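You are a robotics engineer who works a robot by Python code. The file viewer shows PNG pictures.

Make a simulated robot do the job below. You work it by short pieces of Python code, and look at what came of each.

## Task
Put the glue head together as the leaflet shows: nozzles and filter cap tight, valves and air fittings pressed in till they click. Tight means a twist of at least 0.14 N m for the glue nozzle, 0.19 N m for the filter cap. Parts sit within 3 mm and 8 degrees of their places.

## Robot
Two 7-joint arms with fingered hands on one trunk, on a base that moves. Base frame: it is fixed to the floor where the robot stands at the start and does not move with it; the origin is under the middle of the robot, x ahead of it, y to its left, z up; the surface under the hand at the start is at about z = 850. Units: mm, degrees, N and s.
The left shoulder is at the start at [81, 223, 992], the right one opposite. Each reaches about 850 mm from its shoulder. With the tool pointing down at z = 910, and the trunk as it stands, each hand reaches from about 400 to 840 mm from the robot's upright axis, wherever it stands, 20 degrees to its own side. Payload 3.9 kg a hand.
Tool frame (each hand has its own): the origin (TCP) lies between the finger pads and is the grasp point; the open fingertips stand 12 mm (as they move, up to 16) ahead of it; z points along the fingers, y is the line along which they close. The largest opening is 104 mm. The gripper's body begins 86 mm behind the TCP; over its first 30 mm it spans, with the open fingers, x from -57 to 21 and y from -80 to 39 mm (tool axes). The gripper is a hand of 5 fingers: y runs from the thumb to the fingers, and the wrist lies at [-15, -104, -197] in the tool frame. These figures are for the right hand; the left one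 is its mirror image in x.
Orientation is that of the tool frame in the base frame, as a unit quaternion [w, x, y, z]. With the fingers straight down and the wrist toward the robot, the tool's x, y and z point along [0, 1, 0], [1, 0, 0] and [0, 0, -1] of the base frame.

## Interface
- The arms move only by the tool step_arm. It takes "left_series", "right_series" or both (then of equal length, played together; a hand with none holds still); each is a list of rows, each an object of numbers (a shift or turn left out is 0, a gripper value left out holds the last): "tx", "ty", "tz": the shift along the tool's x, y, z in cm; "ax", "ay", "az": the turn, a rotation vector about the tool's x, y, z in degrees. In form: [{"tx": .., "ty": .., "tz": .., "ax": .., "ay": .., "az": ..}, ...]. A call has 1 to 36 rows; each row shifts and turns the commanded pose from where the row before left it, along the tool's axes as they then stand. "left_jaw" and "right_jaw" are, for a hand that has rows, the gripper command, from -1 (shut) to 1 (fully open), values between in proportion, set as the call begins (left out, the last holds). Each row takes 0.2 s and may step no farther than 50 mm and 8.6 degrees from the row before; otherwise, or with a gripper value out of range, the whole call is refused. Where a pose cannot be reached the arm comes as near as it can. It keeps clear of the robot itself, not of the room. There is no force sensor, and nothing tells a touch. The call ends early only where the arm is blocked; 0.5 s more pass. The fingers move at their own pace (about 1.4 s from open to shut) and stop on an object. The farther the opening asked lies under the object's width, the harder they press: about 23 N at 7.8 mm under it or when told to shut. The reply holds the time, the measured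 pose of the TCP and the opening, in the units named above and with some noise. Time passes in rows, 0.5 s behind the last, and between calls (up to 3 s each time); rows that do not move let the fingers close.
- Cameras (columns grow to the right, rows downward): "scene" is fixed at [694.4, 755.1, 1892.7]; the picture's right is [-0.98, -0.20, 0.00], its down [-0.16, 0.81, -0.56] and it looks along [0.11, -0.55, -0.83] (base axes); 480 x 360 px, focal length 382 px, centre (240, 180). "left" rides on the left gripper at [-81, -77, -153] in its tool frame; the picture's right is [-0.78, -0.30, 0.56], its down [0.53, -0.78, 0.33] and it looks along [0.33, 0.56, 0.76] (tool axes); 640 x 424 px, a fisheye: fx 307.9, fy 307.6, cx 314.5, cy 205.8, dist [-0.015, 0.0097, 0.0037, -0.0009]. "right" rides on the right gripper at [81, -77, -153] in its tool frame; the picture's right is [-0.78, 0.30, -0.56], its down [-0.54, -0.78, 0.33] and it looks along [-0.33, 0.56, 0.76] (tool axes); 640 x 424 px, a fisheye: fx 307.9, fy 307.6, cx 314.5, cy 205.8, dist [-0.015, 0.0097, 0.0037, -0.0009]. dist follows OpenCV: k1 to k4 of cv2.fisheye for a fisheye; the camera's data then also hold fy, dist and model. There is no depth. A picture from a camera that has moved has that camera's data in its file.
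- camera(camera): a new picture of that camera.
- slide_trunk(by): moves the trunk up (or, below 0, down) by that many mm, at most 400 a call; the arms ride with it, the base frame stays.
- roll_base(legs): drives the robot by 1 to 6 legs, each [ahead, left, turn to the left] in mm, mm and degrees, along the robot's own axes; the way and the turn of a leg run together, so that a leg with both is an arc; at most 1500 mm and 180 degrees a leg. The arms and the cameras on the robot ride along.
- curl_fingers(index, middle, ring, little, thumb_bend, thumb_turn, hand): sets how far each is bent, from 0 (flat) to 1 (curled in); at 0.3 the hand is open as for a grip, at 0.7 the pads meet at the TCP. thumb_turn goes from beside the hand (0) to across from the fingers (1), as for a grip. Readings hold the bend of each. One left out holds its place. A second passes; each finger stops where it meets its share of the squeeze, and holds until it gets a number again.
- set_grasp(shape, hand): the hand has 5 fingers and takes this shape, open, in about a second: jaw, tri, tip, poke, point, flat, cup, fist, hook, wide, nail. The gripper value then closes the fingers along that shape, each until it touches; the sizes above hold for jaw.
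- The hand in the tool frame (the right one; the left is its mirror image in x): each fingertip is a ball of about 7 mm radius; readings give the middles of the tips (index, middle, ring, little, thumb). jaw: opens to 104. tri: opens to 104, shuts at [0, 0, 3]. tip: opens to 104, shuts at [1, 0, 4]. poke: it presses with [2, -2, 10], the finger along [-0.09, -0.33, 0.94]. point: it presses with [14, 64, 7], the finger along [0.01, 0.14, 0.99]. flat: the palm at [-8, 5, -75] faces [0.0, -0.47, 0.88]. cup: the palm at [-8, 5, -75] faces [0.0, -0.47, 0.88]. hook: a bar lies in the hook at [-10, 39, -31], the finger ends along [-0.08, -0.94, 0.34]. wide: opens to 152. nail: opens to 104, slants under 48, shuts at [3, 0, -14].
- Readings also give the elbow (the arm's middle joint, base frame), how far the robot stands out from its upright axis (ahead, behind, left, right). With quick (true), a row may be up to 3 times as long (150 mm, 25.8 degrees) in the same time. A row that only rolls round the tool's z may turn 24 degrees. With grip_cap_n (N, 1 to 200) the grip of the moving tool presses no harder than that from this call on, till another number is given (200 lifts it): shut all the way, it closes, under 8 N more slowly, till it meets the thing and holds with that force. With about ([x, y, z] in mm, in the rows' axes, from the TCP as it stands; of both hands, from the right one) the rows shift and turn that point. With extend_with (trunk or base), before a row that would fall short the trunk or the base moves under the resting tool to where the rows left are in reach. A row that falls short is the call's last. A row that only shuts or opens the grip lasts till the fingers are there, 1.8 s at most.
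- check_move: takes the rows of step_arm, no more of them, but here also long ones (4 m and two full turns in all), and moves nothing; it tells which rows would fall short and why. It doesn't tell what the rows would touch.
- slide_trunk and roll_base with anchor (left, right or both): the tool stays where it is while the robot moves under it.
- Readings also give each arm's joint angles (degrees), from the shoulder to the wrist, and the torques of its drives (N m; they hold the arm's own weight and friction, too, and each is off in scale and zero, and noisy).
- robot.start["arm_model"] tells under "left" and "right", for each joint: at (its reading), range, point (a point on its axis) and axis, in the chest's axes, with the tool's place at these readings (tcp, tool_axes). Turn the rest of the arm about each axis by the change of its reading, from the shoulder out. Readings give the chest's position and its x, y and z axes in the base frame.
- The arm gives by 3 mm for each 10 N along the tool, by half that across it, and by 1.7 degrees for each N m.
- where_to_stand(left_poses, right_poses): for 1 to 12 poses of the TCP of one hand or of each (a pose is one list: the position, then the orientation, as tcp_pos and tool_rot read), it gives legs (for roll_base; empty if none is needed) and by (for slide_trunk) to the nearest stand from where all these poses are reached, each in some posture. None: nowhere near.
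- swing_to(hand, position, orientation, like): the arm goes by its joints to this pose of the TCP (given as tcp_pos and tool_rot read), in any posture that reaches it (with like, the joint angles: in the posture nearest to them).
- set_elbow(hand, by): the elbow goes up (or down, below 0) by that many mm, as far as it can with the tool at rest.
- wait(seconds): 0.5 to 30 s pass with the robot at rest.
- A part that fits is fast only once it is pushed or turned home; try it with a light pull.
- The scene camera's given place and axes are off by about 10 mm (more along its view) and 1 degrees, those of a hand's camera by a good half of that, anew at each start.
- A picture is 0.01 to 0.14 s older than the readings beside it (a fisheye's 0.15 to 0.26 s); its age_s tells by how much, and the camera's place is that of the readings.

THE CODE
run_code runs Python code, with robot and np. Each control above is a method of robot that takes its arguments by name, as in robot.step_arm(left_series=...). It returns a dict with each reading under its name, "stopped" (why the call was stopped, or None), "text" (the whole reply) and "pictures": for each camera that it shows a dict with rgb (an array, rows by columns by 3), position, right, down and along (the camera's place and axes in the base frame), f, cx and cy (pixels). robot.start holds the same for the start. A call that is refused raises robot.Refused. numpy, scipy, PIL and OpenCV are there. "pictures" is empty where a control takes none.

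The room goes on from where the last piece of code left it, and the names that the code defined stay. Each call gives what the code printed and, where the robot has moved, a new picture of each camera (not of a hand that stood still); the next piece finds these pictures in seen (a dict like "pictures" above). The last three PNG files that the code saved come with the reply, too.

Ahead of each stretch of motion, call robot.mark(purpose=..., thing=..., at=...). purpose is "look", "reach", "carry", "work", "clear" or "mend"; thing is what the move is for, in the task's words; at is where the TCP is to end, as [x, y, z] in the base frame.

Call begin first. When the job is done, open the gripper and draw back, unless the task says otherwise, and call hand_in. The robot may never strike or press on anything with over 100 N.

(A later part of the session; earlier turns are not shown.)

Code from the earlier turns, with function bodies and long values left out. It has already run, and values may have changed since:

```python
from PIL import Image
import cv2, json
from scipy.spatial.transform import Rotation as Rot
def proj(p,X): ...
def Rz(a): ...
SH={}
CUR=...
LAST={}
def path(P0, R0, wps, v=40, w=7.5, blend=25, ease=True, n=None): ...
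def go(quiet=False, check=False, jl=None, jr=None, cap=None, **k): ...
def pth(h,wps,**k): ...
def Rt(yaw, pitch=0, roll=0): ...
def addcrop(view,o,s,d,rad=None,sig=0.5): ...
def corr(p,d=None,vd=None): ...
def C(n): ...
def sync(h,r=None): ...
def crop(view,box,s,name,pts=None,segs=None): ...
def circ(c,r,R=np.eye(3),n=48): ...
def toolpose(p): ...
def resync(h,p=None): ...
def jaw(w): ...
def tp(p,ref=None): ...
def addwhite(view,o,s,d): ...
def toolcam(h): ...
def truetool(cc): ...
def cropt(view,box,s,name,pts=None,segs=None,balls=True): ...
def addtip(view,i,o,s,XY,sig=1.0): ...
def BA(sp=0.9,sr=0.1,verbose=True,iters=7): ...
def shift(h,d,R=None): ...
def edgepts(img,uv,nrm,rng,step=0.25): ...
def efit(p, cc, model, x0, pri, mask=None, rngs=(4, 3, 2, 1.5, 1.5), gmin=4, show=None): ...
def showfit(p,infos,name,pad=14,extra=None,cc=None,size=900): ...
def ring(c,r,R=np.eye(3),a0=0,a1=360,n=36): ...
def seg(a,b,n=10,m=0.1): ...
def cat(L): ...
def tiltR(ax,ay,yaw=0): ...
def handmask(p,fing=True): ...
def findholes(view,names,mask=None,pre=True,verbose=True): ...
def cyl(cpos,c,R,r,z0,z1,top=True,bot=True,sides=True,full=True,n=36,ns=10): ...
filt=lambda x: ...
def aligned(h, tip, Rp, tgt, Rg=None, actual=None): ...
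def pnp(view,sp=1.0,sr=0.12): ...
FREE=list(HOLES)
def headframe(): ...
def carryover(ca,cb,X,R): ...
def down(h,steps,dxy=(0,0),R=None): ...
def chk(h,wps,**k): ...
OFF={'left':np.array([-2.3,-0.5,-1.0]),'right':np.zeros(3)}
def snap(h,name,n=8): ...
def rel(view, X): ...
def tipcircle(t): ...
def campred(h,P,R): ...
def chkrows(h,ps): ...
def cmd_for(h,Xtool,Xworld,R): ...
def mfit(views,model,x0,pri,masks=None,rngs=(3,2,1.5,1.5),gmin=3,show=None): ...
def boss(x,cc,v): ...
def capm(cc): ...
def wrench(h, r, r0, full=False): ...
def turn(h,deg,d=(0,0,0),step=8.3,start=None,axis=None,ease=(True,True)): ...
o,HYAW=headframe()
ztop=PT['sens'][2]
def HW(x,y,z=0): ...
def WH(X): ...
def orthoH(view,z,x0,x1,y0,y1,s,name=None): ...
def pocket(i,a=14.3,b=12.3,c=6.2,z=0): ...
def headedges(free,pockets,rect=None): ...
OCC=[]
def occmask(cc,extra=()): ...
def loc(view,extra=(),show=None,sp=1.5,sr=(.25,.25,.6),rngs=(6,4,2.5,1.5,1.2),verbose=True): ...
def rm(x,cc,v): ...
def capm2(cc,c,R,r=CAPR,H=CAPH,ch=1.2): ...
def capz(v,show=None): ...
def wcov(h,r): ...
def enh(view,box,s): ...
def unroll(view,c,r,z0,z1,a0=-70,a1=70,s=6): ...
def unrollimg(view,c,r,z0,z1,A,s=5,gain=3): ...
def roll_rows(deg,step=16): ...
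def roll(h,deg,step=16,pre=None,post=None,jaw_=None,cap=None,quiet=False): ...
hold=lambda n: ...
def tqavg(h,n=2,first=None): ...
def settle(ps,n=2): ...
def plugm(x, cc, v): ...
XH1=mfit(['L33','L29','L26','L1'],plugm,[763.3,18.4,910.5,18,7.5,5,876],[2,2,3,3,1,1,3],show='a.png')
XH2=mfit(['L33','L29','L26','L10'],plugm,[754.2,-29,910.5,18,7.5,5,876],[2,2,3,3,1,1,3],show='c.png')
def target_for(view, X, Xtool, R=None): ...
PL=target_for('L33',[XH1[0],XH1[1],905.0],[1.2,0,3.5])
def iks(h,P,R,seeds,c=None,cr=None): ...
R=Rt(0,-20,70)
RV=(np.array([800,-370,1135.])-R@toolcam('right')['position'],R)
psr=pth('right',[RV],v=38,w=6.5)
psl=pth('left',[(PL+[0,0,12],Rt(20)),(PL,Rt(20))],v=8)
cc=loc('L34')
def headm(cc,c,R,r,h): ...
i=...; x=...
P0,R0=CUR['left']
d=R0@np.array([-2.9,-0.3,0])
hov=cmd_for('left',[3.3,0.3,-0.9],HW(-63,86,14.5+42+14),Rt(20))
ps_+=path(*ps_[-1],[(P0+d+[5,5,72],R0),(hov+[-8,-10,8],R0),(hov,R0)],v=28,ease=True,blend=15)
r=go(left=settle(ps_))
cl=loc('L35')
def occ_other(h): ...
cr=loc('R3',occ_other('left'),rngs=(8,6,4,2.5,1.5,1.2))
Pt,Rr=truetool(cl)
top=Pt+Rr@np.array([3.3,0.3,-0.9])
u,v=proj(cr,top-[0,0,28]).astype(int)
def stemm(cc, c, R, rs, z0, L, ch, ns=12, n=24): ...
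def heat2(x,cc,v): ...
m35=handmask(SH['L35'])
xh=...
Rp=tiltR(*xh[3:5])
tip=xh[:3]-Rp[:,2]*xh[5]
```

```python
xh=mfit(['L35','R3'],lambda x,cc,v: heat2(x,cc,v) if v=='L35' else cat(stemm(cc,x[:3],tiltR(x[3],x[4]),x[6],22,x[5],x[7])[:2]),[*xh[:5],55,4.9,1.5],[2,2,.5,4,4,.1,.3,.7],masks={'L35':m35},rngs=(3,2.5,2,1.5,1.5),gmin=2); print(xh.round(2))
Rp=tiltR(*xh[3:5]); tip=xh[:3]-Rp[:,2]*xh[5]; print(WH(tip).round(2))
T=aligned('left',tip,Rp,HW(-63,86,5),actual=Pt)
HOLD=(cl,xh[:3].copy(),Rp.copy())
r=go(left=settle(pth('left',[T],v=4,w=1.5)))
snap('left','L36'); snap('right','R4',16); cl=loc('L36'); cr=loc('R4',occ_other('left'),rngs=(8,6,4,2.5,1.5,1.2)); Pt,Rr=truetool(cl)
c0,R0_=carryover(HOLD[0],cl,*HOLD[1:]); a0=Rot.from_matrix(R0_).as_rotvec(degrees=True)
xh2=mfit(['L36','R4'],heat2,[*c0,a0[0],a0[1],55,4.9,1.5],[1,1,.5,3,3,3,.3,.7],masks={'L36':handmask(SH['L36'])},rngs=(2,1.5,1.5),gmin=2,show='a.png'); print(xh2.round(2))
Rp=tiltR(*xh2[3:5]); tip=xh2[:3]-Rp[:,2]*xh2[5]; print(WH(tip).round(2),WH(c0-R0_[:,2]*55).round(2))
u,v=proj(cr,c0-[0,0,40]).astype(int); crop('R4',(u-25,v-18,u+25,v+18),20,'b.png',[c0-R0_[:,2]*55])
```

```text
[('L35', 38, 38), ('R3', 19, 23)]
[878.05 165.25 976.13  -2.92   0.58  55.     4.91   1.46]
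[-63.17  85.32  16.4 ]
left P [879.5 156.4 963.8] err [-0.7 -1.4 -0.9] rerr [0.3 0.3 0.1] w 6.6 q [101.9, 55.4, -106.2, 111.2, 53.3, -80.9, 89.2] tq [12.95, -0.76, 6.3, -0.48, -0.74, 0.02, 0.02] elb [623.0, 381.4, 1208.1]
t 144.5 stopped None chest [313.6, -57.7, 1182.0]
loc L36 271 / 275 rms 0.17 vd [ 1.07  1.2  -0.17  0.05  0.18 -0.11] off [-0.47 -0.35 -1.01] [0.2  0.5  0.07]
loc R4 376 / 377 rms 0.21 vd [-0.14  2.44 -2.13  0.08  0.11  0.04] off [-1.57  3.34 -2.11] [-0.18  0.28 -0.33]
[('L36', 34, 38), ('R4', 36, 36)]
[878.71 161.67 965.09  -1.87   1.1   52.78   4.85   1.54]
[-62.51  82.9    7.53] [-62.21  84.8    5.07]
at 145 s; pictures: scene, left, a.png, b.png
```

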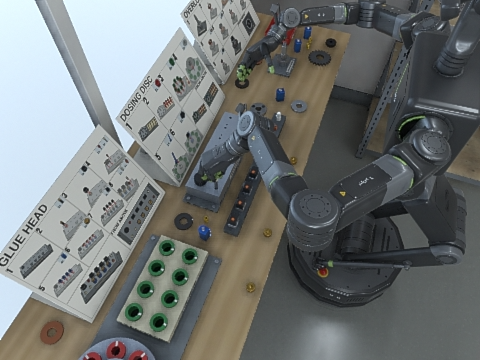

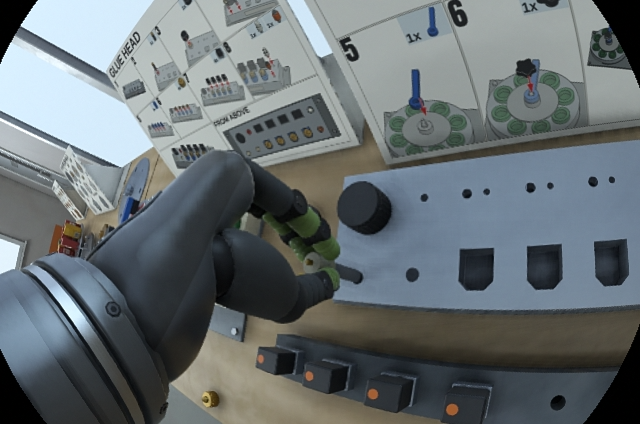

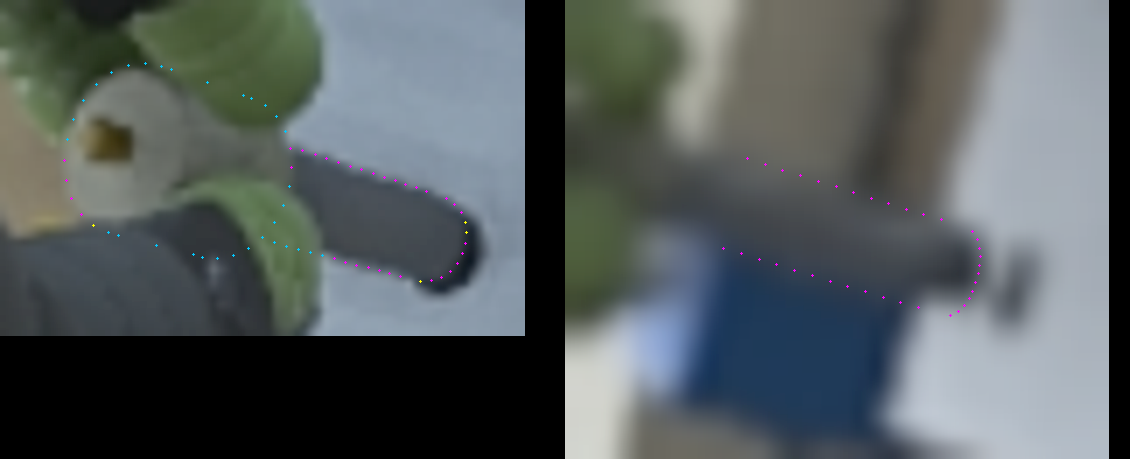

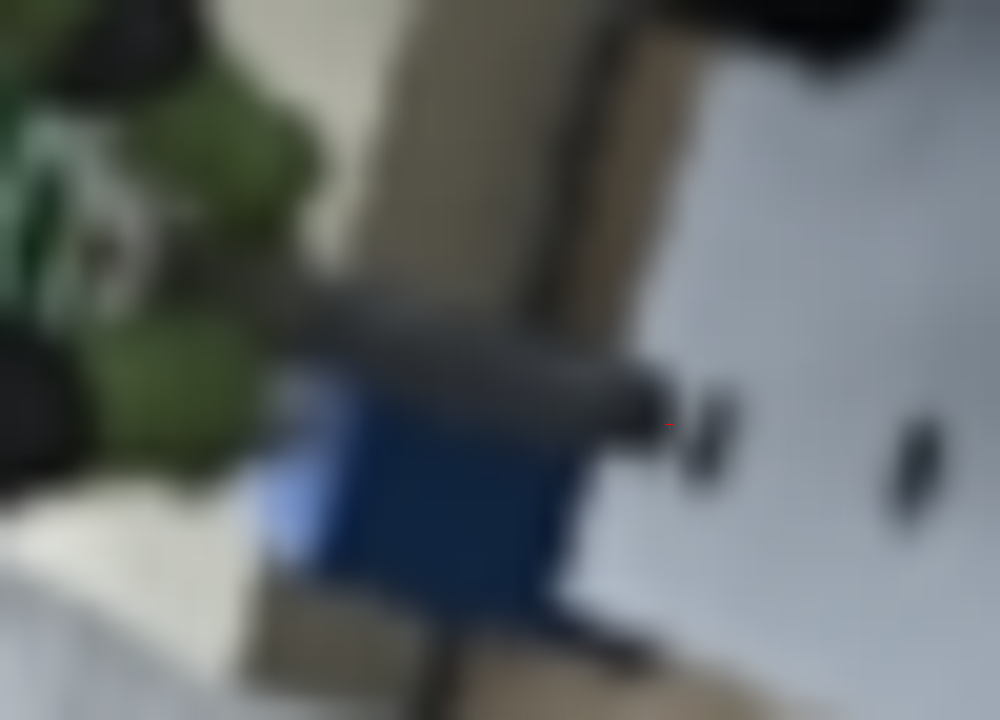

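```python
tip=HW(-62.15,84.1,6.1); Rp=tiltR(-0.8,0.8)
HOLD=(cl,tip.copy(),Rp.copy()); r0=LAST['r']
T=aligned('left',tip,Rp,HW(-63,86,3),actual=Pt)
ps_=[T,T]+[(T[0]-[0,0,z],T[1]) for z in (1.5,3,4.5,6.5,9,12)]
r=go(left=settle(ps_)); print(r['left_fingertips'],wrench('left',r,r0))
snap('left','L37'); cl=loc('L37'); tip,Rp=carryover(HOLD[0],cl,*HOLD[1:]); print(WH(tip).round(2))
def side(vs,box,s,name,gain=1.3):
    Image.fromarray(np.hstack([np.clip(np.array(Image.fromarray(SH[v]['rgb']).crop(box).resize(((box[2]-box[0])*s,(box[3]-box[1])*s),Image.BICUBIC)).astype(float)*gain,0,255).astype(np.uint8) for v in vs])).save(name)
side(['L36','L37'],(295,235,375,305),8,'a.png')
```

```text
left P [876.8 158.3 947.8] err [-2.1 -0.8 -1.7] rerr [0.  0.3 0. ] w 6.2 q [99.8, 55.4, -107.0, 112.0, 50.0, -80.4, 91.3] tq [12.53, -1.22, 6.72, -0.27, -0.83, -0.12, 0.02] elb [624.8, 381.6, 1204.4]
t 146.6 stopped None chest [313.6, -57.6, 1182.0]
[[-8.2, 4.4, 3.3], [9.6, 12.0, 4.1], [24.7, -5.5, -66.1], [37.1, -5.6, -70.7], [-0.3, -12.6, 2.5]] [ 0.6   0.7  -0.63 -0.21  0.08 -0.11]
loc L37 262 / 263 rms 0.17 vd [ 0.74  0.72 -0.29 -0.09  0.22 -0.07] off [-1.57 -0.66 -1.95] [0.06 0.44 0.07]
[-63.94  85.39  -9.95]
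at 147 s; pictures: scene, left, a.png
```

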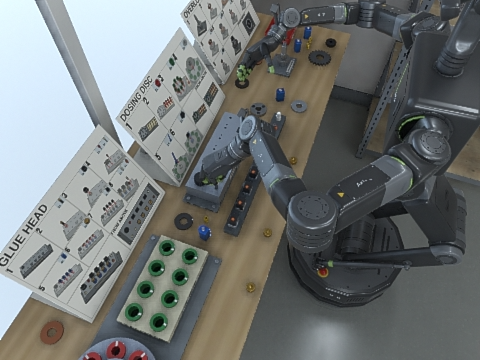

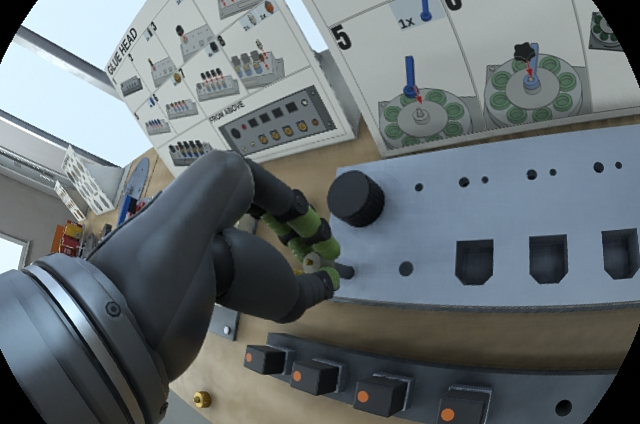

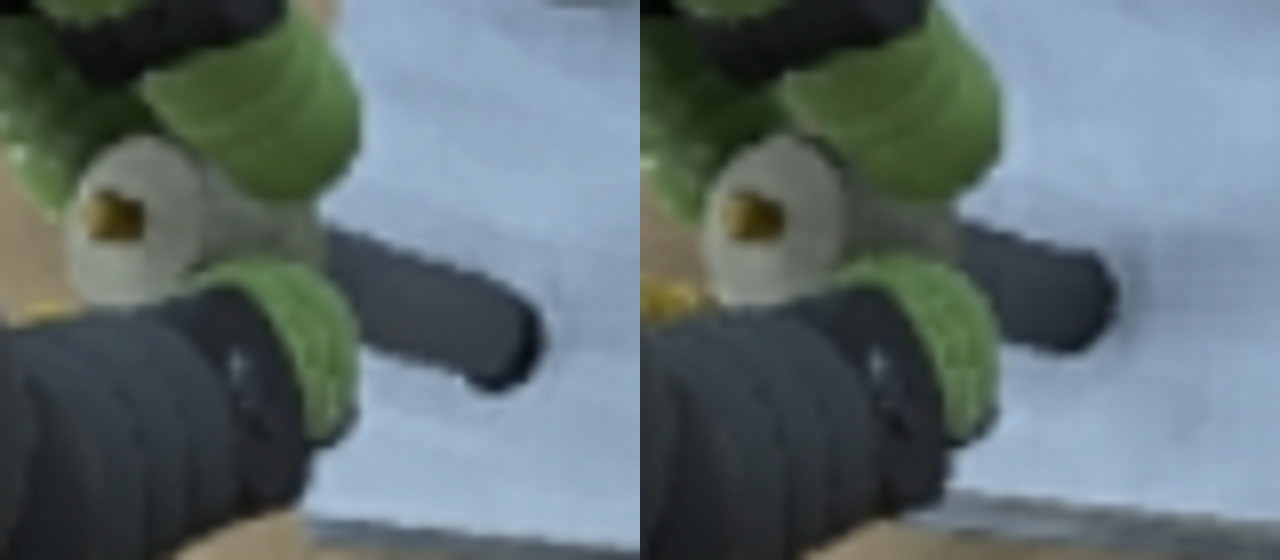

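```python
r0=LAST['r']
ps_=down('left',[3,6,7,6,3.5,2,1.5],(0.6,0.3))
robot.mark(purpose='work',thing='heater',at=list(ps_[-1][0]))
r=go(left=settle(ps_)); print(r['left_fingertips'],wrench('left',r,r0))
snap('left','L38'); cl=loc('L38'); tip,Rp=carryover(HOLD[0],cl,*HOLD[1:]); print(WH(tip+Rp[:,2]*54).round(2))
side(['L37','L38'],(295,235,375,305),8,'a.png')
```

```text
left P [877.8 158.3 918.9] err [-1.7 -1.1 -1.6] rerr [-0.  -0.1  0.2] w 6.2 q [97.1, 54.6, -109.3, 111.0, 46.3, -77.7, 94.2] tq [13.17, -0.89, 6.49, -0.55, -0.87, -0.09, 0.02] elb [629.6, 377.7, 1191.1]
t 148.5 stopped None chest [313.4, -57.6, 1182.5]
[[-8.2, 3.7, 3.2], [9.6, 12.0, 4.1], [24.7, -5.5, -66.1], [37.1, -5.6, -70.7], [0.1, -12.1, 3.5]] [-0.61 -0.66  0.05  0.11 -0.05  0.06]
loc L38 234 / 236 rms 0.18 vd [ 0.66  0.58  0.34 -0.01  0.05 -0.12] off [-1.05 -0.69 -1.83] [ 0.13 -0.04  0.08]
[-62.98  85.97  15.17]
at 149 s; pictures: scene, left, a.png
```

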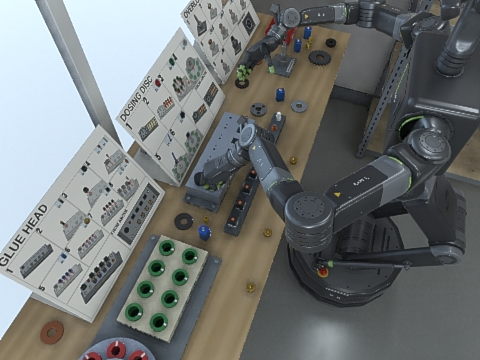

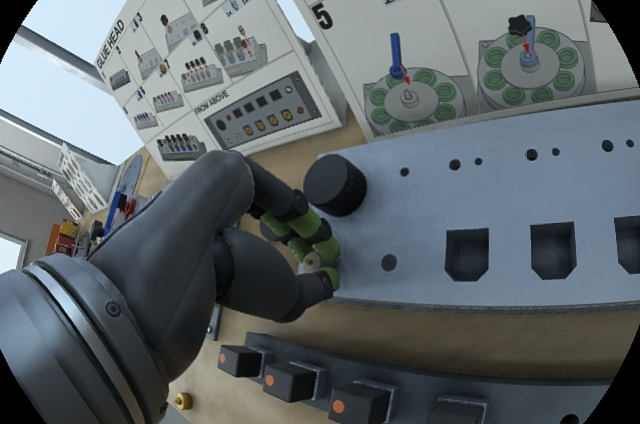

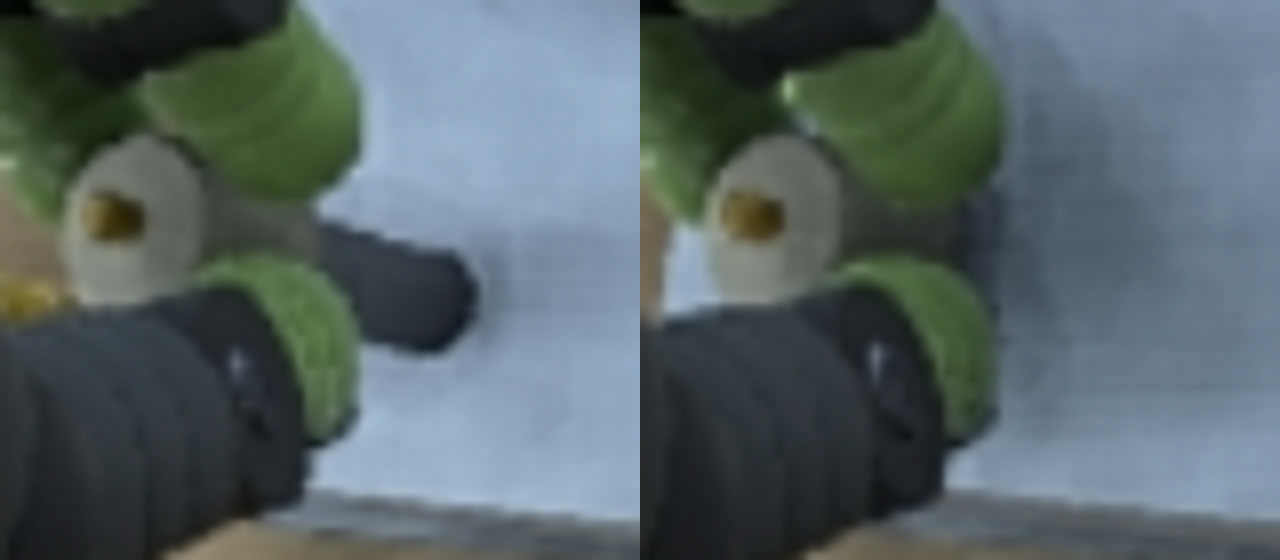

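```python
r=go(left=settle(down('left',[1.2,1.2]),1),quiet=True); print(wrench('left',r,r0),r['left_tcp_pos'])
robot.mark(purpose='clear',thing='heater',at=list(CUR['left'][0]+[0,0,30]))
go(left=down('left',[0]),jl=jaw(30),quiet=True)
P0=CUR['left'][0]
PL=target_for('L34',[XH2[0],XH2[1],905.2],[2.8,0,3.5]); PRE=PL+[0,0,24]
robot.mark(purpose='reach',thing='heater',at=list(PRE))
r=go(left=settle(pth('left',[(P0+[0,0,35],Rt(20)),((P0+PRE)/2+[0,0,35],Rt(20)),(PRE+[3,5,12],Rt(20)),(PRE,Rt(20))],v=30,blend=15)),jl=jaw(36))
OCC.append((HW(-63,86,0),8,ztop,ztop+20)); FREE.remove('h1')
snap('left','L39'); snap('right','R5',12); cl=loc('L39'); cr=loc('R5',occ_other('left'))
x,i=efit(SH['L39'],cl,lambda x: cat(headm(cl,x[:3],np.eye(3),8,14.4)),XH2[:3],[1.5,1.5,.2],mask=handmask(SH['L39']),show='a.png'); print(x,XH2[:3],i['good'],i['n'])
u,v=proj(cr,HW(-63,86,8)).astype(int); crop('R5',(u-30,v-35,u+30,v+20),16,'b.png',[],[circ(HW(-63,86,14.5),8),circ(HW(-63,86,0),8)])
```

```text
[-0.63 -1.92  4.56  0.33  0.08  0.2 ] [879.2, 159.1, 917.3]
left P [755.4 -34.2 931.5] err [-2.5 -3.3 -2.9] rerr [ 0.3 -0.2  0.2] w 36.9 q [96.3, 26.0, -104.2, 121.6, 56.3, -99.4, 125.2] tq [13.94, 0.6, 5.86, -0.17, -0.6, -0.27, -0.08] elb [703.8, 237.3, 1196.8]
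t 153.5 stopped None chest [314.5, -58.4, 1178.8]
loc L39 301 / 302 rms 0.18 vd [ 0.89 -0.12 -0.64  0.1  -0.02  0.05] off [-0.99 -2.56 -3.24] [ 0.3  -0.16  0.2 ]
loc R5 394 / 394 rms 0.21 vd [-0.64  2.4  -2.63  0.04  0.14 -0.04] off [-1.81  2.53 -2.41] [-0.12  0.24 -0.34]
[755.07964612 -28.62379126 909.9883326 ] [755.12429449 -28.799986   910.01823701] 44 50
at 154 s; pictures: scene, left, a.png, b.png
```

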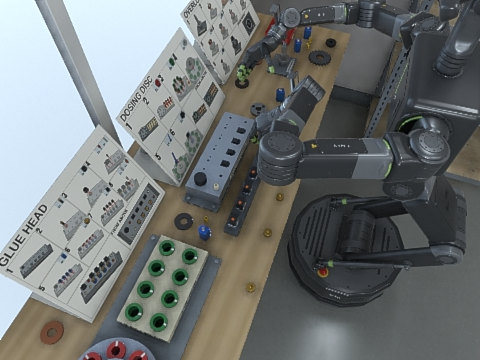

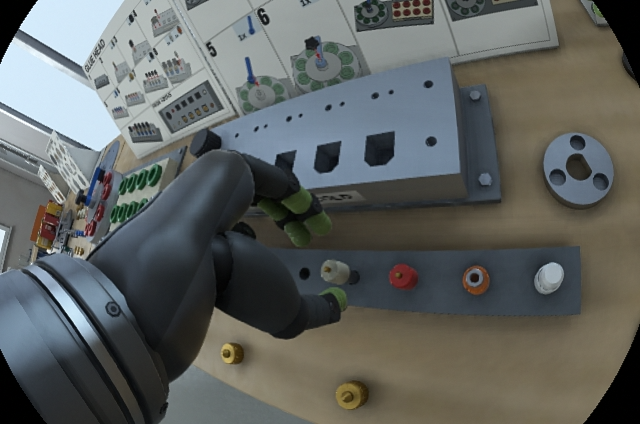

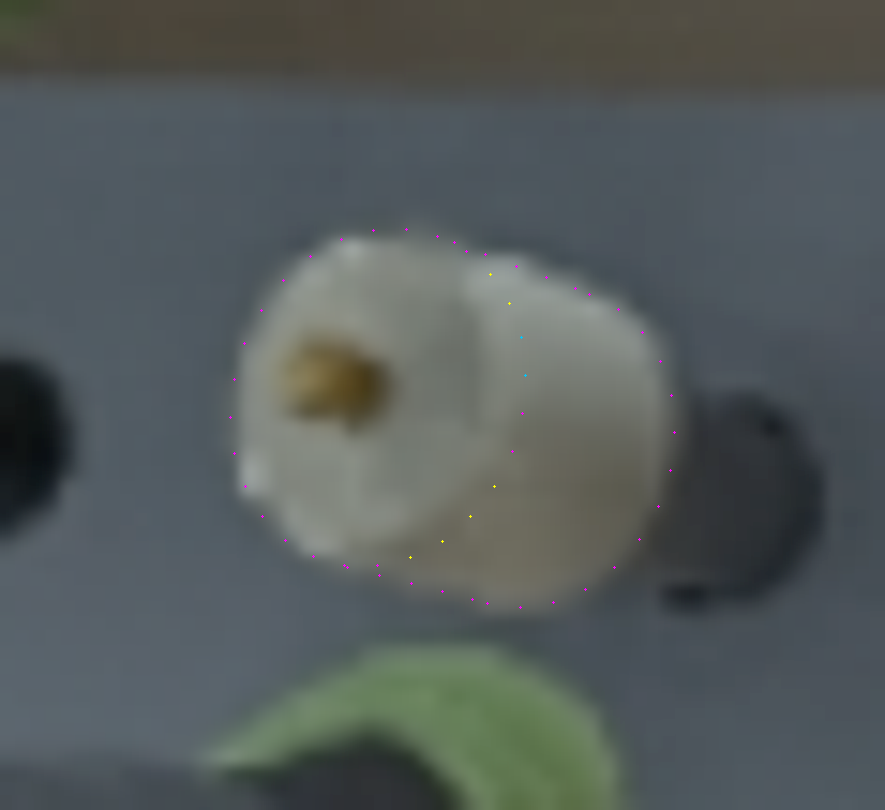

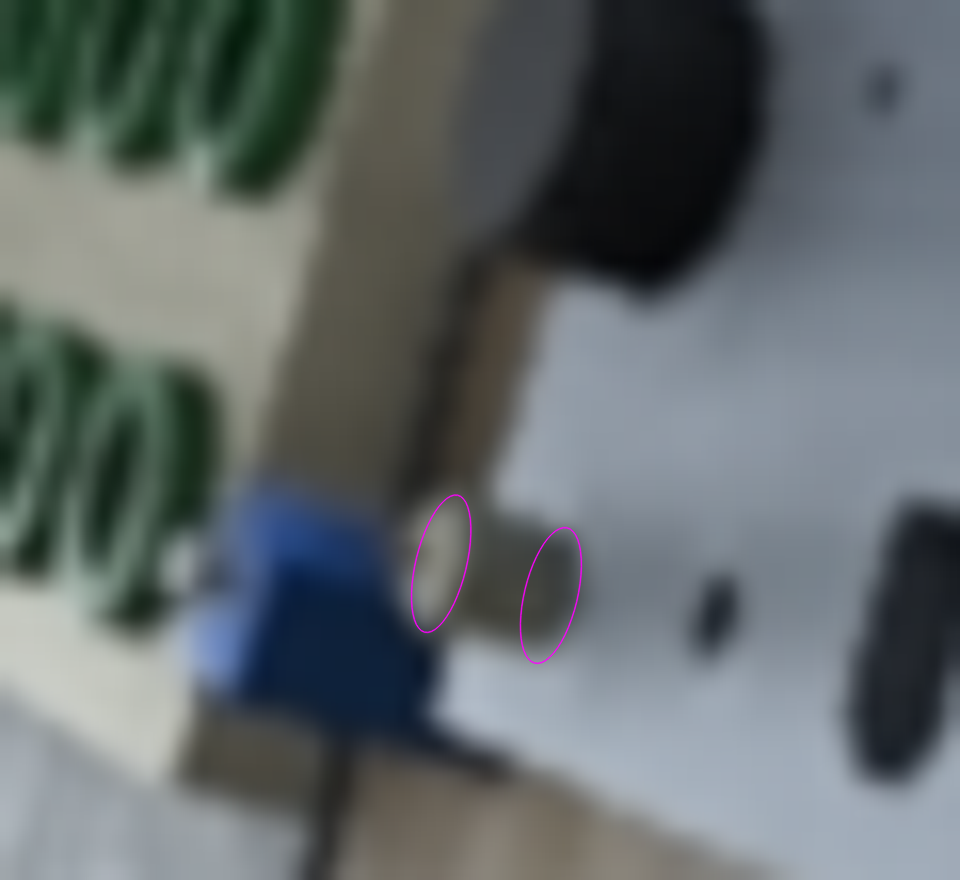

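```python
def grip(h,cap,n=2):
    go(**{h:down(h,[0])},**{('jl' if h=='left' else 'jr'):-1},cap=cap,quiet=True); r=go(**{h:down(h,[0]*n)},quiet=True); t=r[h+'_fingertips']; print('tips',t[0],t[1],t[4],'w',r[h+'_width'],tipcircle(t)); return r
R20=Rt(20); off=np.array([-1.4,-1.6,-2.4])
PL=np.array([x[0],x[1],905.2])-R20@np.array([2.8,0,3.5])-off
robot.mark(purpose='reach',thing='heater',at=list(PL))
go(left=settle(pth('left',[(PL+[0,0,10],R20),(PL,R20)],v=8),1),quiet=True)
r=grip('left',9); snap('left','L40'); cl=loc('L40'); Pt,Rr=truetool(cl); ctop=Rr.T@(np.array([x[0],x[1],910.1])-Pt); print('head top in tool (rack)',ctop)
cc_=tipcircle(r['left_fingertips'])[0]; d=R20@np.array([ctop[0]-cc_[0]-0.4,ctop[1]-cc_[1],0]); print(d)
P0,R0=CUR['left']; OFF['left']=np.array([-1.4,0,-1.4])
hov=cmd_for('left',[3.6,0.3,ctop[2]],HW(-59,40,54+9),R20)
robot.mark(purpose='carry',thing='heater',at=list(hov))
ps_=[(P0+d+[0,0,z],R0) for z in (0,4,11,20,32)]
ps_+=path(*ps_[-1],[(P0+d+[5,5,72],R0),(hov+[-8,-10,14],R0),(hov+[0,0,6],R0)],v=28,ease=True,blend=15)+[(hov+[0,0,2.5],R0),(hov,R0)]
r=go(left=settle(ps_)); print(r['left_fingertips'],tipcircle(r['left_fingertips']))
snap('left','L41'); snap('right','R6',16); cl=loc('L41'); cr=loc('R6',occ_other('left')); Pt,Rr=truetool(cl)
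top=Pt+Rr@np.array([3.8,0.3,ctop[2]])
xh=mfit(['L41'],heat2,[*top,0,0,54,4.9,1.5],[2,2,.3,4,4,.05,.1,.1],masks={'L41':handmask(SH['L41'])},rngs=(5,4,3,2,1.5,1.5),gmin=2,show='a.png'); print(xh.round(2))
Rp=tiltR(*xh[3:5]); tip=xh[:3]-Rp[:,2]*xh[5]; print(WH(tip).round(2),Rr.T@(xh[:3]-Pt))
u,v=proj(cr,tip).astype(int); crop('R6',(u-35,v-20,u+15,v+15),20,'b.png',[tip,HW(-59,40,0)])
```

```text
tips [-9.1, 5.6, 2.8] [8.6, 9.8, 3.5] [0.0, -14.4, 3.5] w 6.7 (array([ 1.92, -1.46]), 13.09, 3.27)
loc L40 306 / 308 rms 0.19 vd [ 0.97  0.35  0.27 -0.14  0.16 -0.09] off [-0.75 -0.78 -3.32] [ 0.21 -0.11  0.13]
head top in tool (rack) [ 2.25763122 -0.87962797 -2.31251933]
[0.56670269 0.13989145 0.        ]
left P [875.7 112.3 967.3] err [ 0.  -1.3  0.4] rerr [ 0.2 -0.1  0.2] w 8.3 q [101.3, 50.6, -104.0, 111.1, 55.3, -82.4, 94.0] tq [12.96, -1.46, 6.89, -0.62, -0.8, -0.04, 0.07] elb [638.3, 360.3, 1204.6]
t 161.5 stopped None chest [314.6, -57.2, 1178.5]
[[-9.1, 5.6, 2.8], [8.1, 9.3, 4.2], [24.9, -4.7, -65.5], [36.5, -5.7, -69.3], [0.1, -14.5, 2.8]] (array([ 1.47, -1.72]), 12.86, 3.27)
loc L41 315 / 315 rms 0.17 vd [ 0.8   0.99 -0.86  0.02  0.11  0.  ] off [ 0.2  -0.29 -1.04] [ 0.14 -0.08  0.14]
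loc R6 354 / 354 rms 0.21 vd [-0.65  2.27 -2.53  0.03  0.13 -0.09] off [-1.61  3.07 -2.1 ] [-0.18  0.27 -0.34]
[('L41', 40, 42)]
[874.29 116.73 968.14  -5.75   3.28  54.     4.83   1.49]
[-60.06  33.91   9.69] [ 3.73817569 -0.34894132 -2.27775472]
at 162 s; pictures: scene, left, a.png, b.png
```

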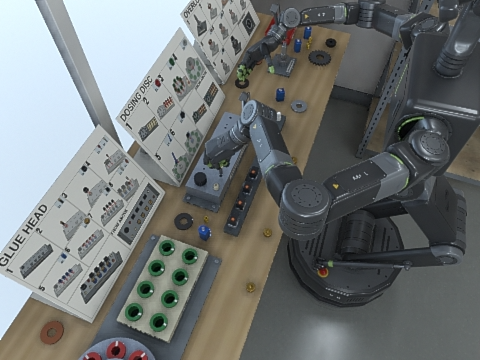

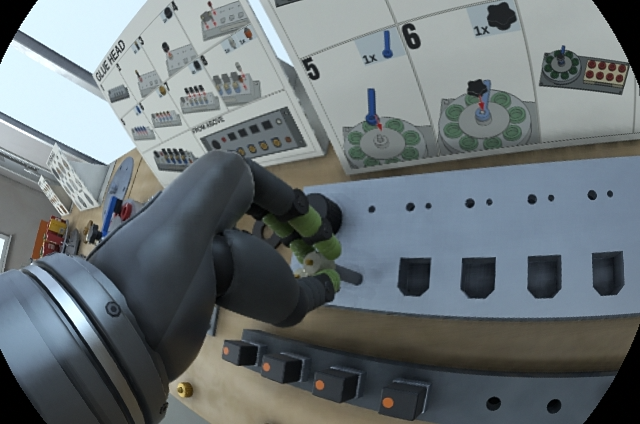

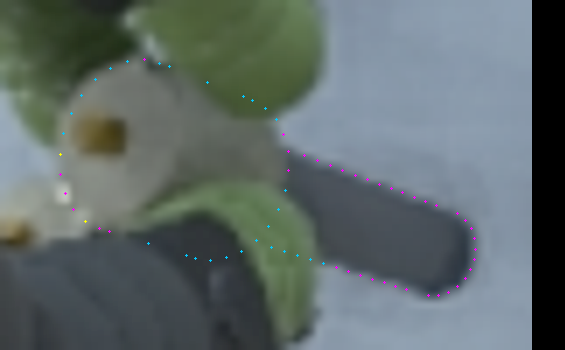

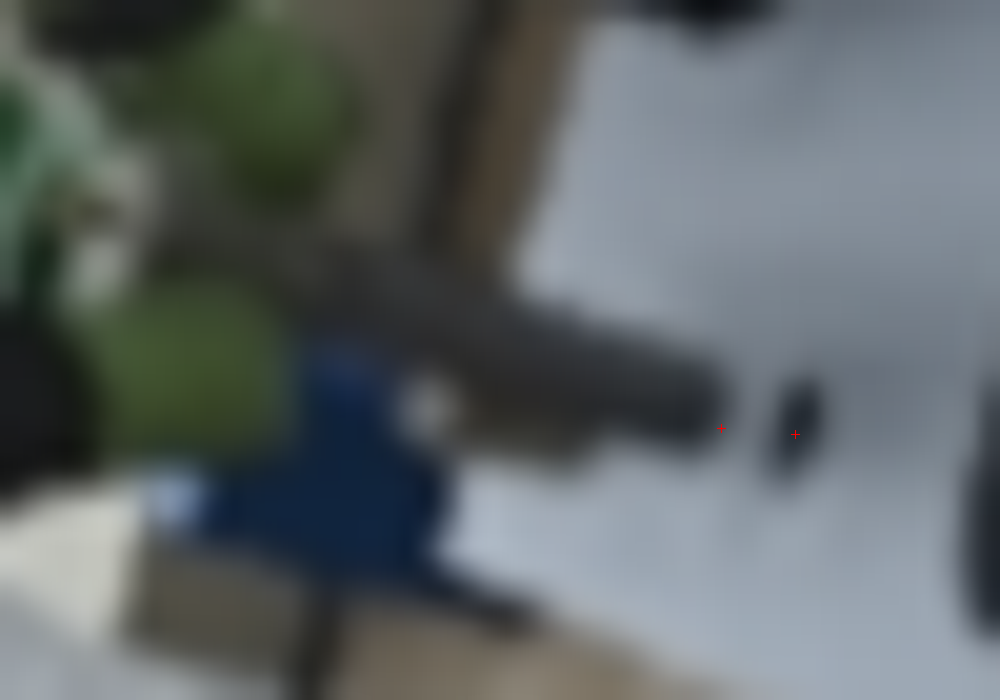

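```python
def zoom(view,box,s,lo,hi,segs=(),cc=None):
    im=np.array(Image.fromarray(SH[view]['rgb']).crop(box).resize(((box[2]-box[0])*s,(box[3]-box[1])*s),Image.BICUBIC)).astype(float)
    im=np.clip((im-lo)/(hi-lo)*255,0,255).astype(np.uint8); cc=cc or C(view)
    for S in segs: cv2.polylines(im,[np.round(((proj(cc,np.array(S))+.5-box[:2])*s-.5)*16).astype(np.int32)],False,(255,0,0),1,cv2.LINE_AA,4)
    return im
box=(325,255,372,292)
Image.fromarray(np.vstack([np.hstack([zoom('L41',box,15,30,110),zoom('L41',box,15,30,110,[circ(HW(-59,40),5.15)])]),np.hstack([zoom('L36',box,15,30,110),zoom('L35',box,15,30,110)])])).save('a.png')
```

```text
at 162 s; pictures: a.png
```

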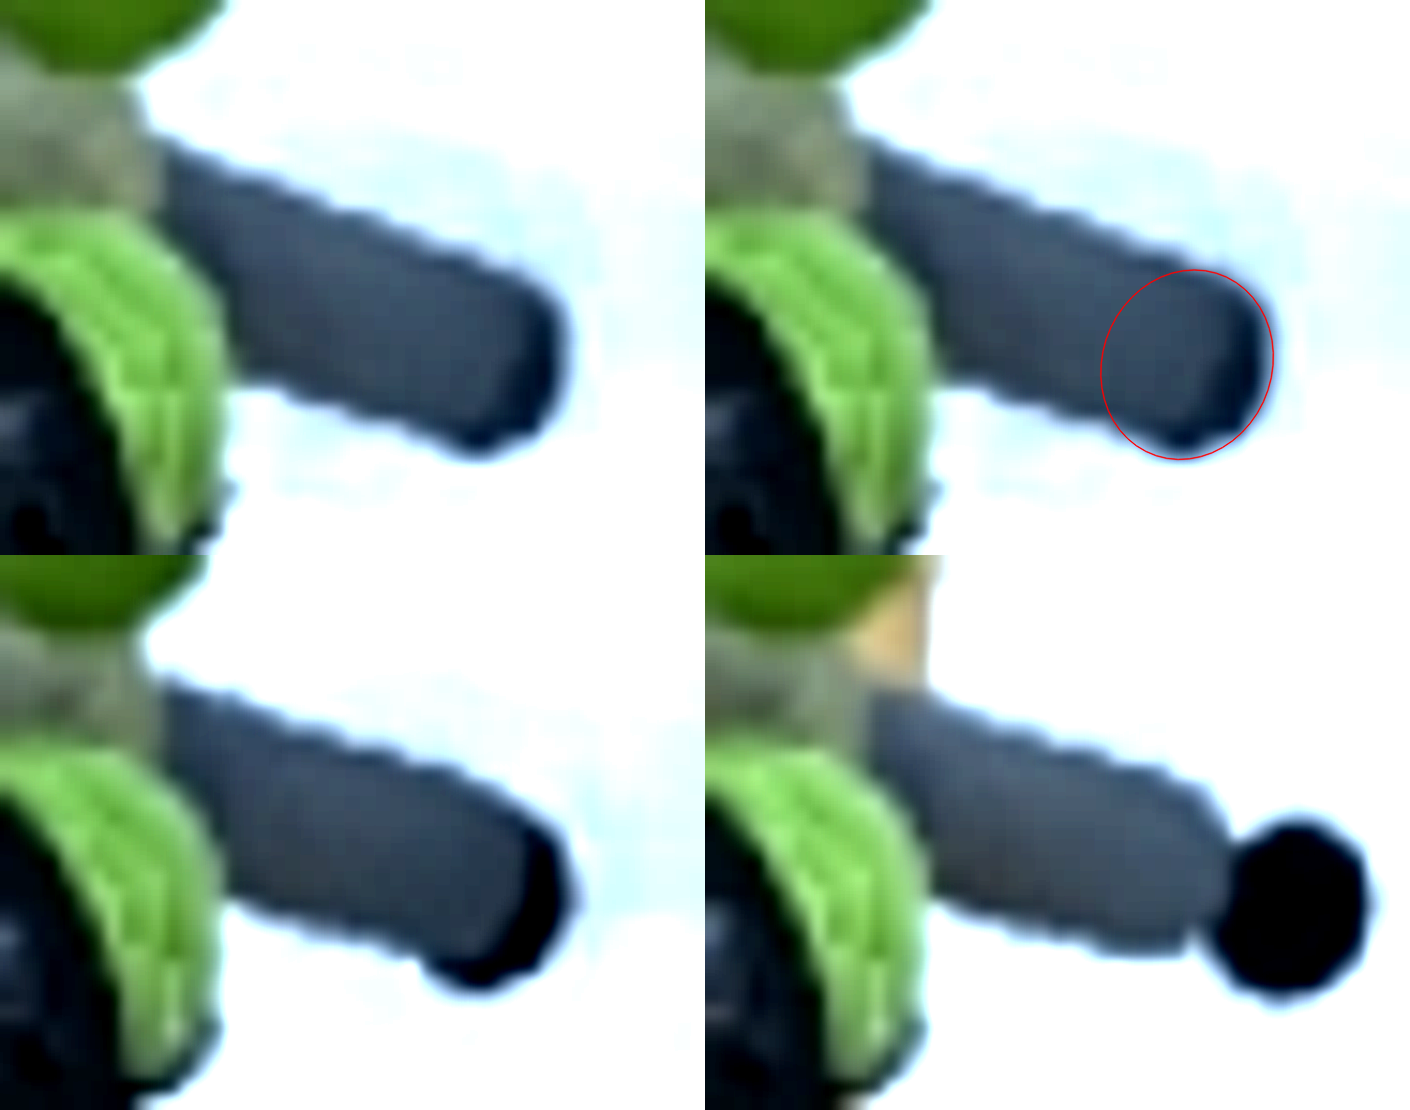

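```python
def Rfrom(top,tip):
    a=np.array(top)-np.array(tip); a/=np.linalg.norm(a); v=np.cross([0,0,1.],a); return Rot.from_rotvec(v/np.linalg.norm(v)*np.arcsin(np.linalg.norm(v))).as_matrix()
tip=HW(-59.3,36.3,9.6); Rp=Rfrom(xh[:3],tip); print(Rot.from_matrix(Rp).as_rotvec(degrees=True))
HOLD=(cl,tip.copy(),Rp.copy()); r0=LAST['r']
T=aligned('left',tip,Rp,HW(-59,40,3.5),actual=Pt)
r=go(left=settle(pth('left',[T],v=3,w=1.5)),quiet=True)
def held(view,**k):
    snap(view[0]=='L' and 'left' or 'right',view); c=loc(view,**k); tip,Rp=carryover(HOLD[0],c,*HOLD[1:]); print('tip',WH(tip).round(2),'tilt',Rot.from_matrix(Rz(-HYAW)@Rp).as_rotvec(degrees=True).round(1)); return c,tip,Rp
cl,tip,Rp=held('L42'); d=HW(-59,40,0)-tip; print(d)
ps_=down('left',[1.5,1.5,1.5,2,3,4],d[:2]*0.8)
r=go(left=settle(ps_)); print(r['left_fingertips'],wrench('left',r,r0))
cl,tip,Rp=held('L43'); side(['L42','L43'],(295,235,375,305),8,'a.png')
```

```text
[-3.395159    2.02532462  0.        ]
loc L42 307 / 308 rms 0.18 vd [ 0.53  0.71  0.27 -0.03  0.19 -0.07] off [-1.66 -0.77 -2.1 ] [-0.    0.08  0.09]
tip [-60.87  39.04   2.44] tilt [-0.2  0.2 10.4]
[ 2.01446519  0.6066595  -2.44023252]
left P [875.8 112.4 947.8] err [-0.7 -2.3  0.5] rerr [-0.  -0.2  0. ] w 8.7 q [99.8, 48.5, -106.7, 111.6, 50.1, -83.4, 97.1] tq [11.09, -0.33, 4.88, -0.65, -0.17, -0.21, -0.05] elb [648.2, 350.4, 1204.8]
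t 164.7 stopped None chest [313.1, -57.8, 1178.2]
[[-8.2, 4.4, 3.3], [9.7, 9.8, 2.8], [24.9, -4.7, -65.5], [36.5, -5.7, -69.3], [-1.3, -14.0, 2.6]] [ 0.59 -2.13  4.12  0.2  -0.08  0.14]
loc L43 301 / 301 rms 0.17 vd [ 0.82  0.13  0.02  0.13  0.09 -0.02] off [-0.36 -2.47  1.13] [ 0.07 -0.1   0.08]
tip [-57.64  38.47  -7.83] tilt [-0.1 -0.  10.4]
at 165 s; pictures: scene, left, a.png
```

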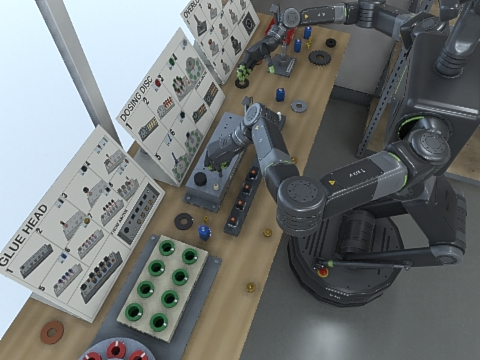

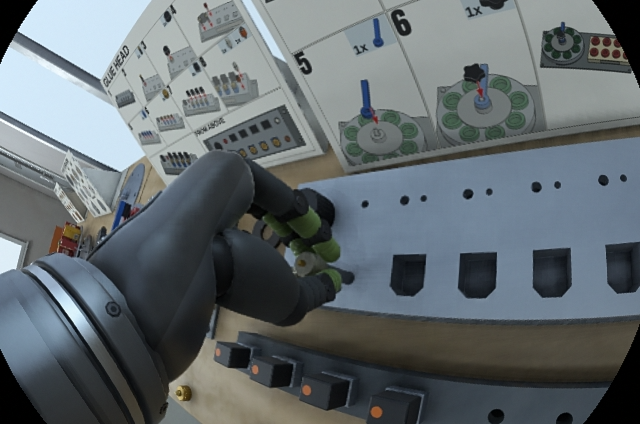

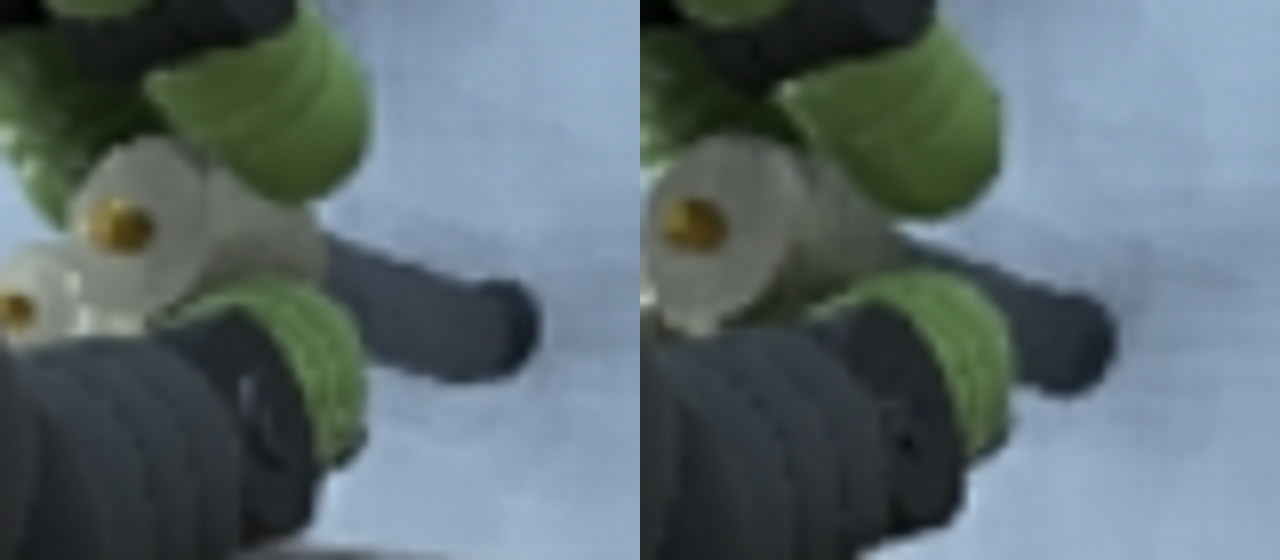

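```python
snap('right','R7',16); cr=loc('R7',occ_other('left')); Pt,Rr=truetool(cl)
box=(290,240,365,295)
a=zoom('L43',box,12,25,120); b=zoom('L43',box,12,25,120,[circ(HW(-59,40),5.15),circ(HW(-59,40,54),8),circ(HW(-59,40,39.5),8)])
Image.fromarray(np.hstack([a,b])).save('a.png')
u,v=proj(cr,HW(-59,40,0)).astype(int); box=(u-42,v-22,u+12,v+12)
Image.fromarray(np.vstack([zoom('R7',box,18,10,170),zoom('R7',box,18,10,170,[circ(HW(-59,40),5.15),circ(HW(-59,40,54),8),circ(HW(-59,40,39.5),8)])])).save('b.png')
```

```text
loc R7 326 / 326 rms 0.21 vd [-1.4   2.07 -2.37  0.01  0.12 -0.09] off [-2.15  2.5  -2.28] [-0.17  0.28 -0.34]
at 165 s; pictures: a.png, b.png
```

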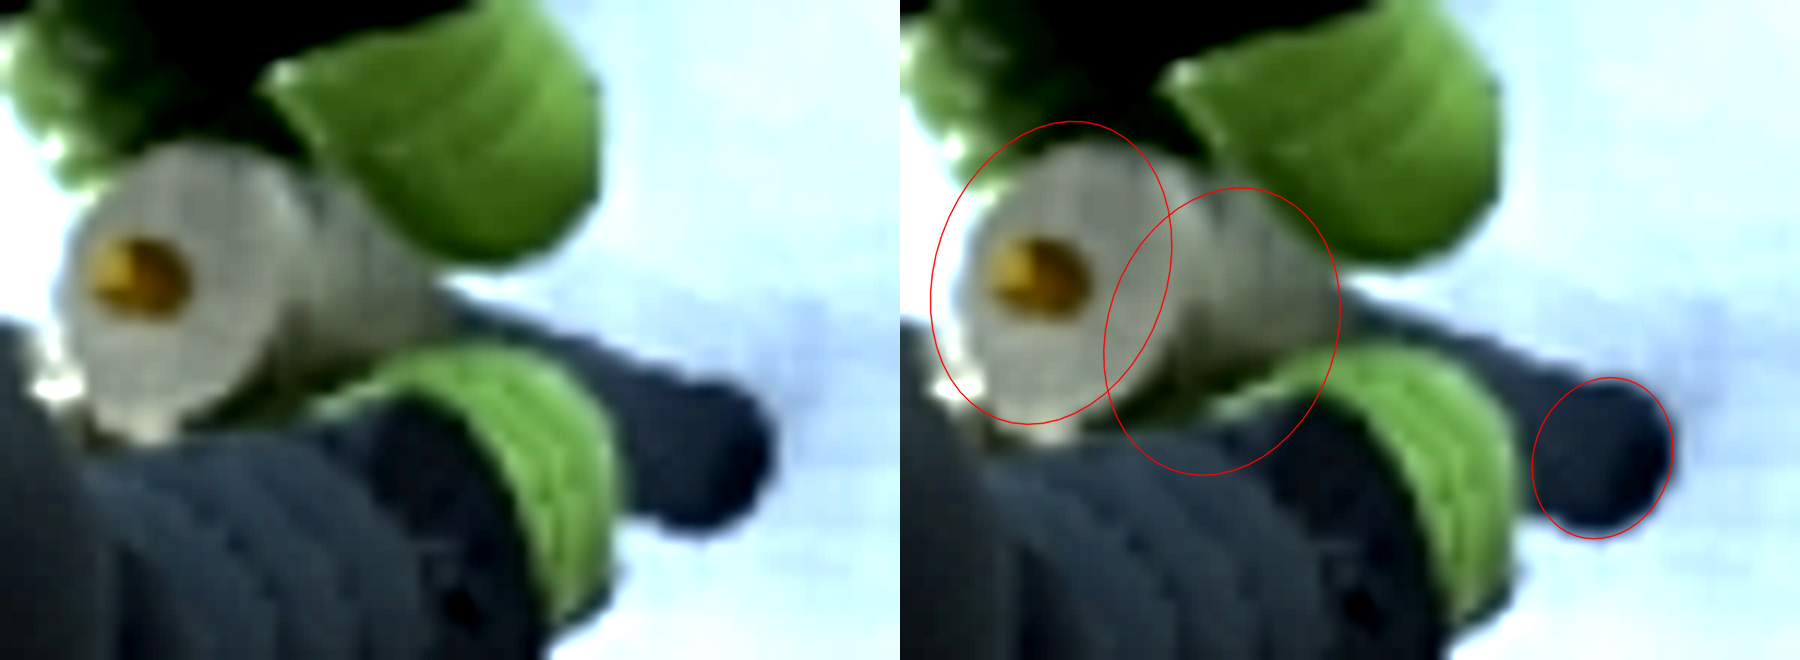

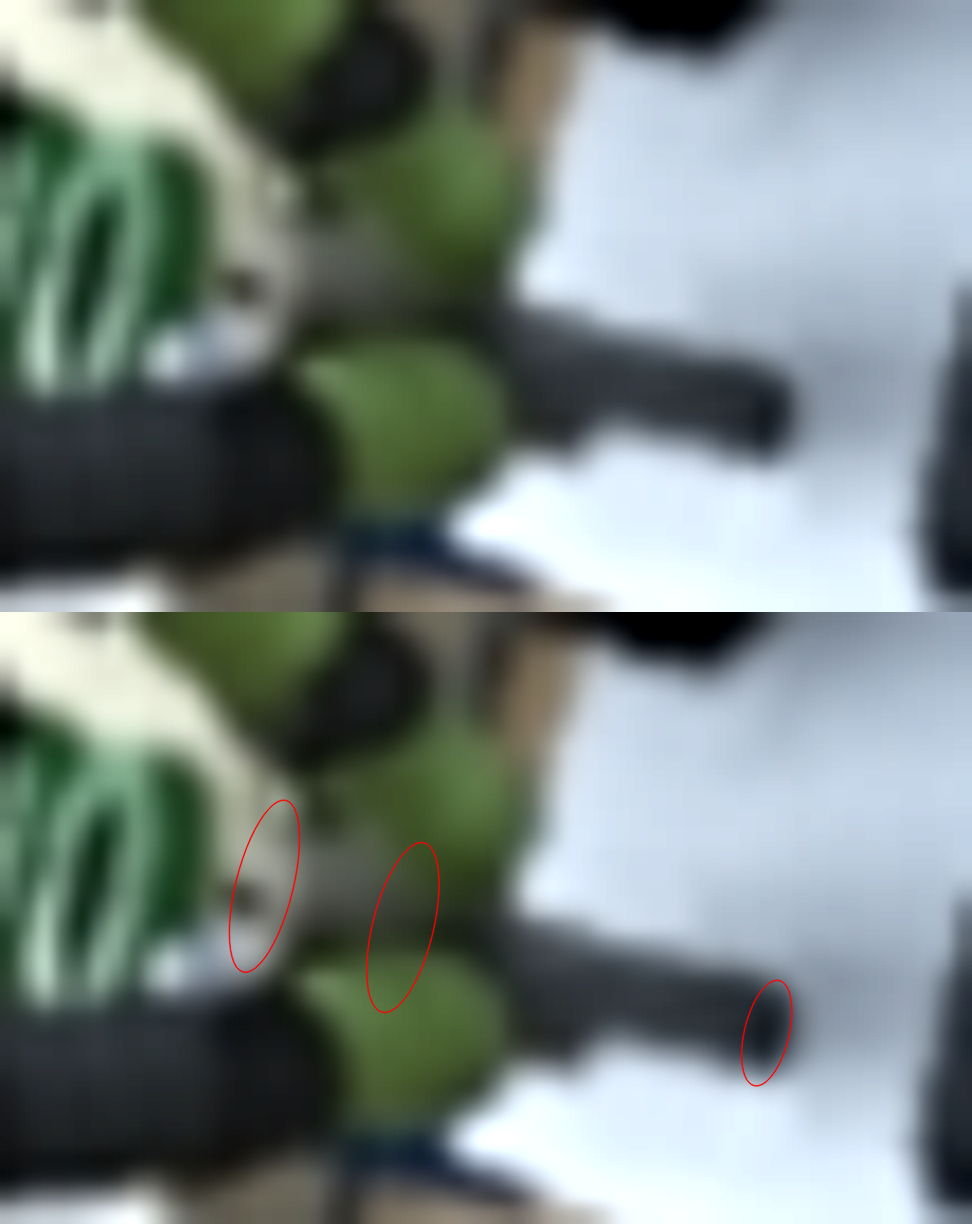

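```python
robot.mark(purpose='mend',thing='heater',at=list(CUR['left'][0]+[0,0,5]))
Ptc=Pt.copy()
r=go(left=settle(down('left',[-2.5,-2.5],(0.3,-1.0)))); print(r['left_fingertips'],wrench('left',r,r0))
snap('left','L44',16); cl=loc('L44'); Pt,Rr=truetool(cl); print('moved',Pt-Ptc)
box=(320,250,368,292)
Image.fromarray(np.hstack([zoom('L44',box,18,25,140),zoom('L44',box,18,25,140,[circ(HW(-59,40),5.15)])])).save('a.png')
```

```text
left P [875.3 112.1 949. ] err [-1.5 -1.6 -3.3] rerr [ 0.  -0.1  0.2] w 7.9 q [99.9, 48.7, -106.6, 111.9, 50.4, -83.8, 97.1] tq [13.06, -0.22, 6.81, -0.58, -0.86, -0.09, 0.06] elb [649.2, 356.3, 1203.9]
t 165.6 stopped None chest [313.4, -57.5, 1178.2]
[[-8.2, 4.4, 3.3], [9.7, 9.8, 2.8], [24.9, -4.7, -65.5], [36.5, -5.7, -69.3], [-1.5, -13.4, 3.1]] [ 0.55 -1.86 -0.32  0.28  0.1   0.18]
loc L44 300 / 301 rms 0.16 vd [0.78 0.48 0.37 0.06 0.18 0.02] off [-1.63 -0.63 -2.76] [ 0.11 -0.04  0.16]
moved [-0.97215111  0.83306048  1.10109922]
at 166 s; pictures: scene, a.png
```

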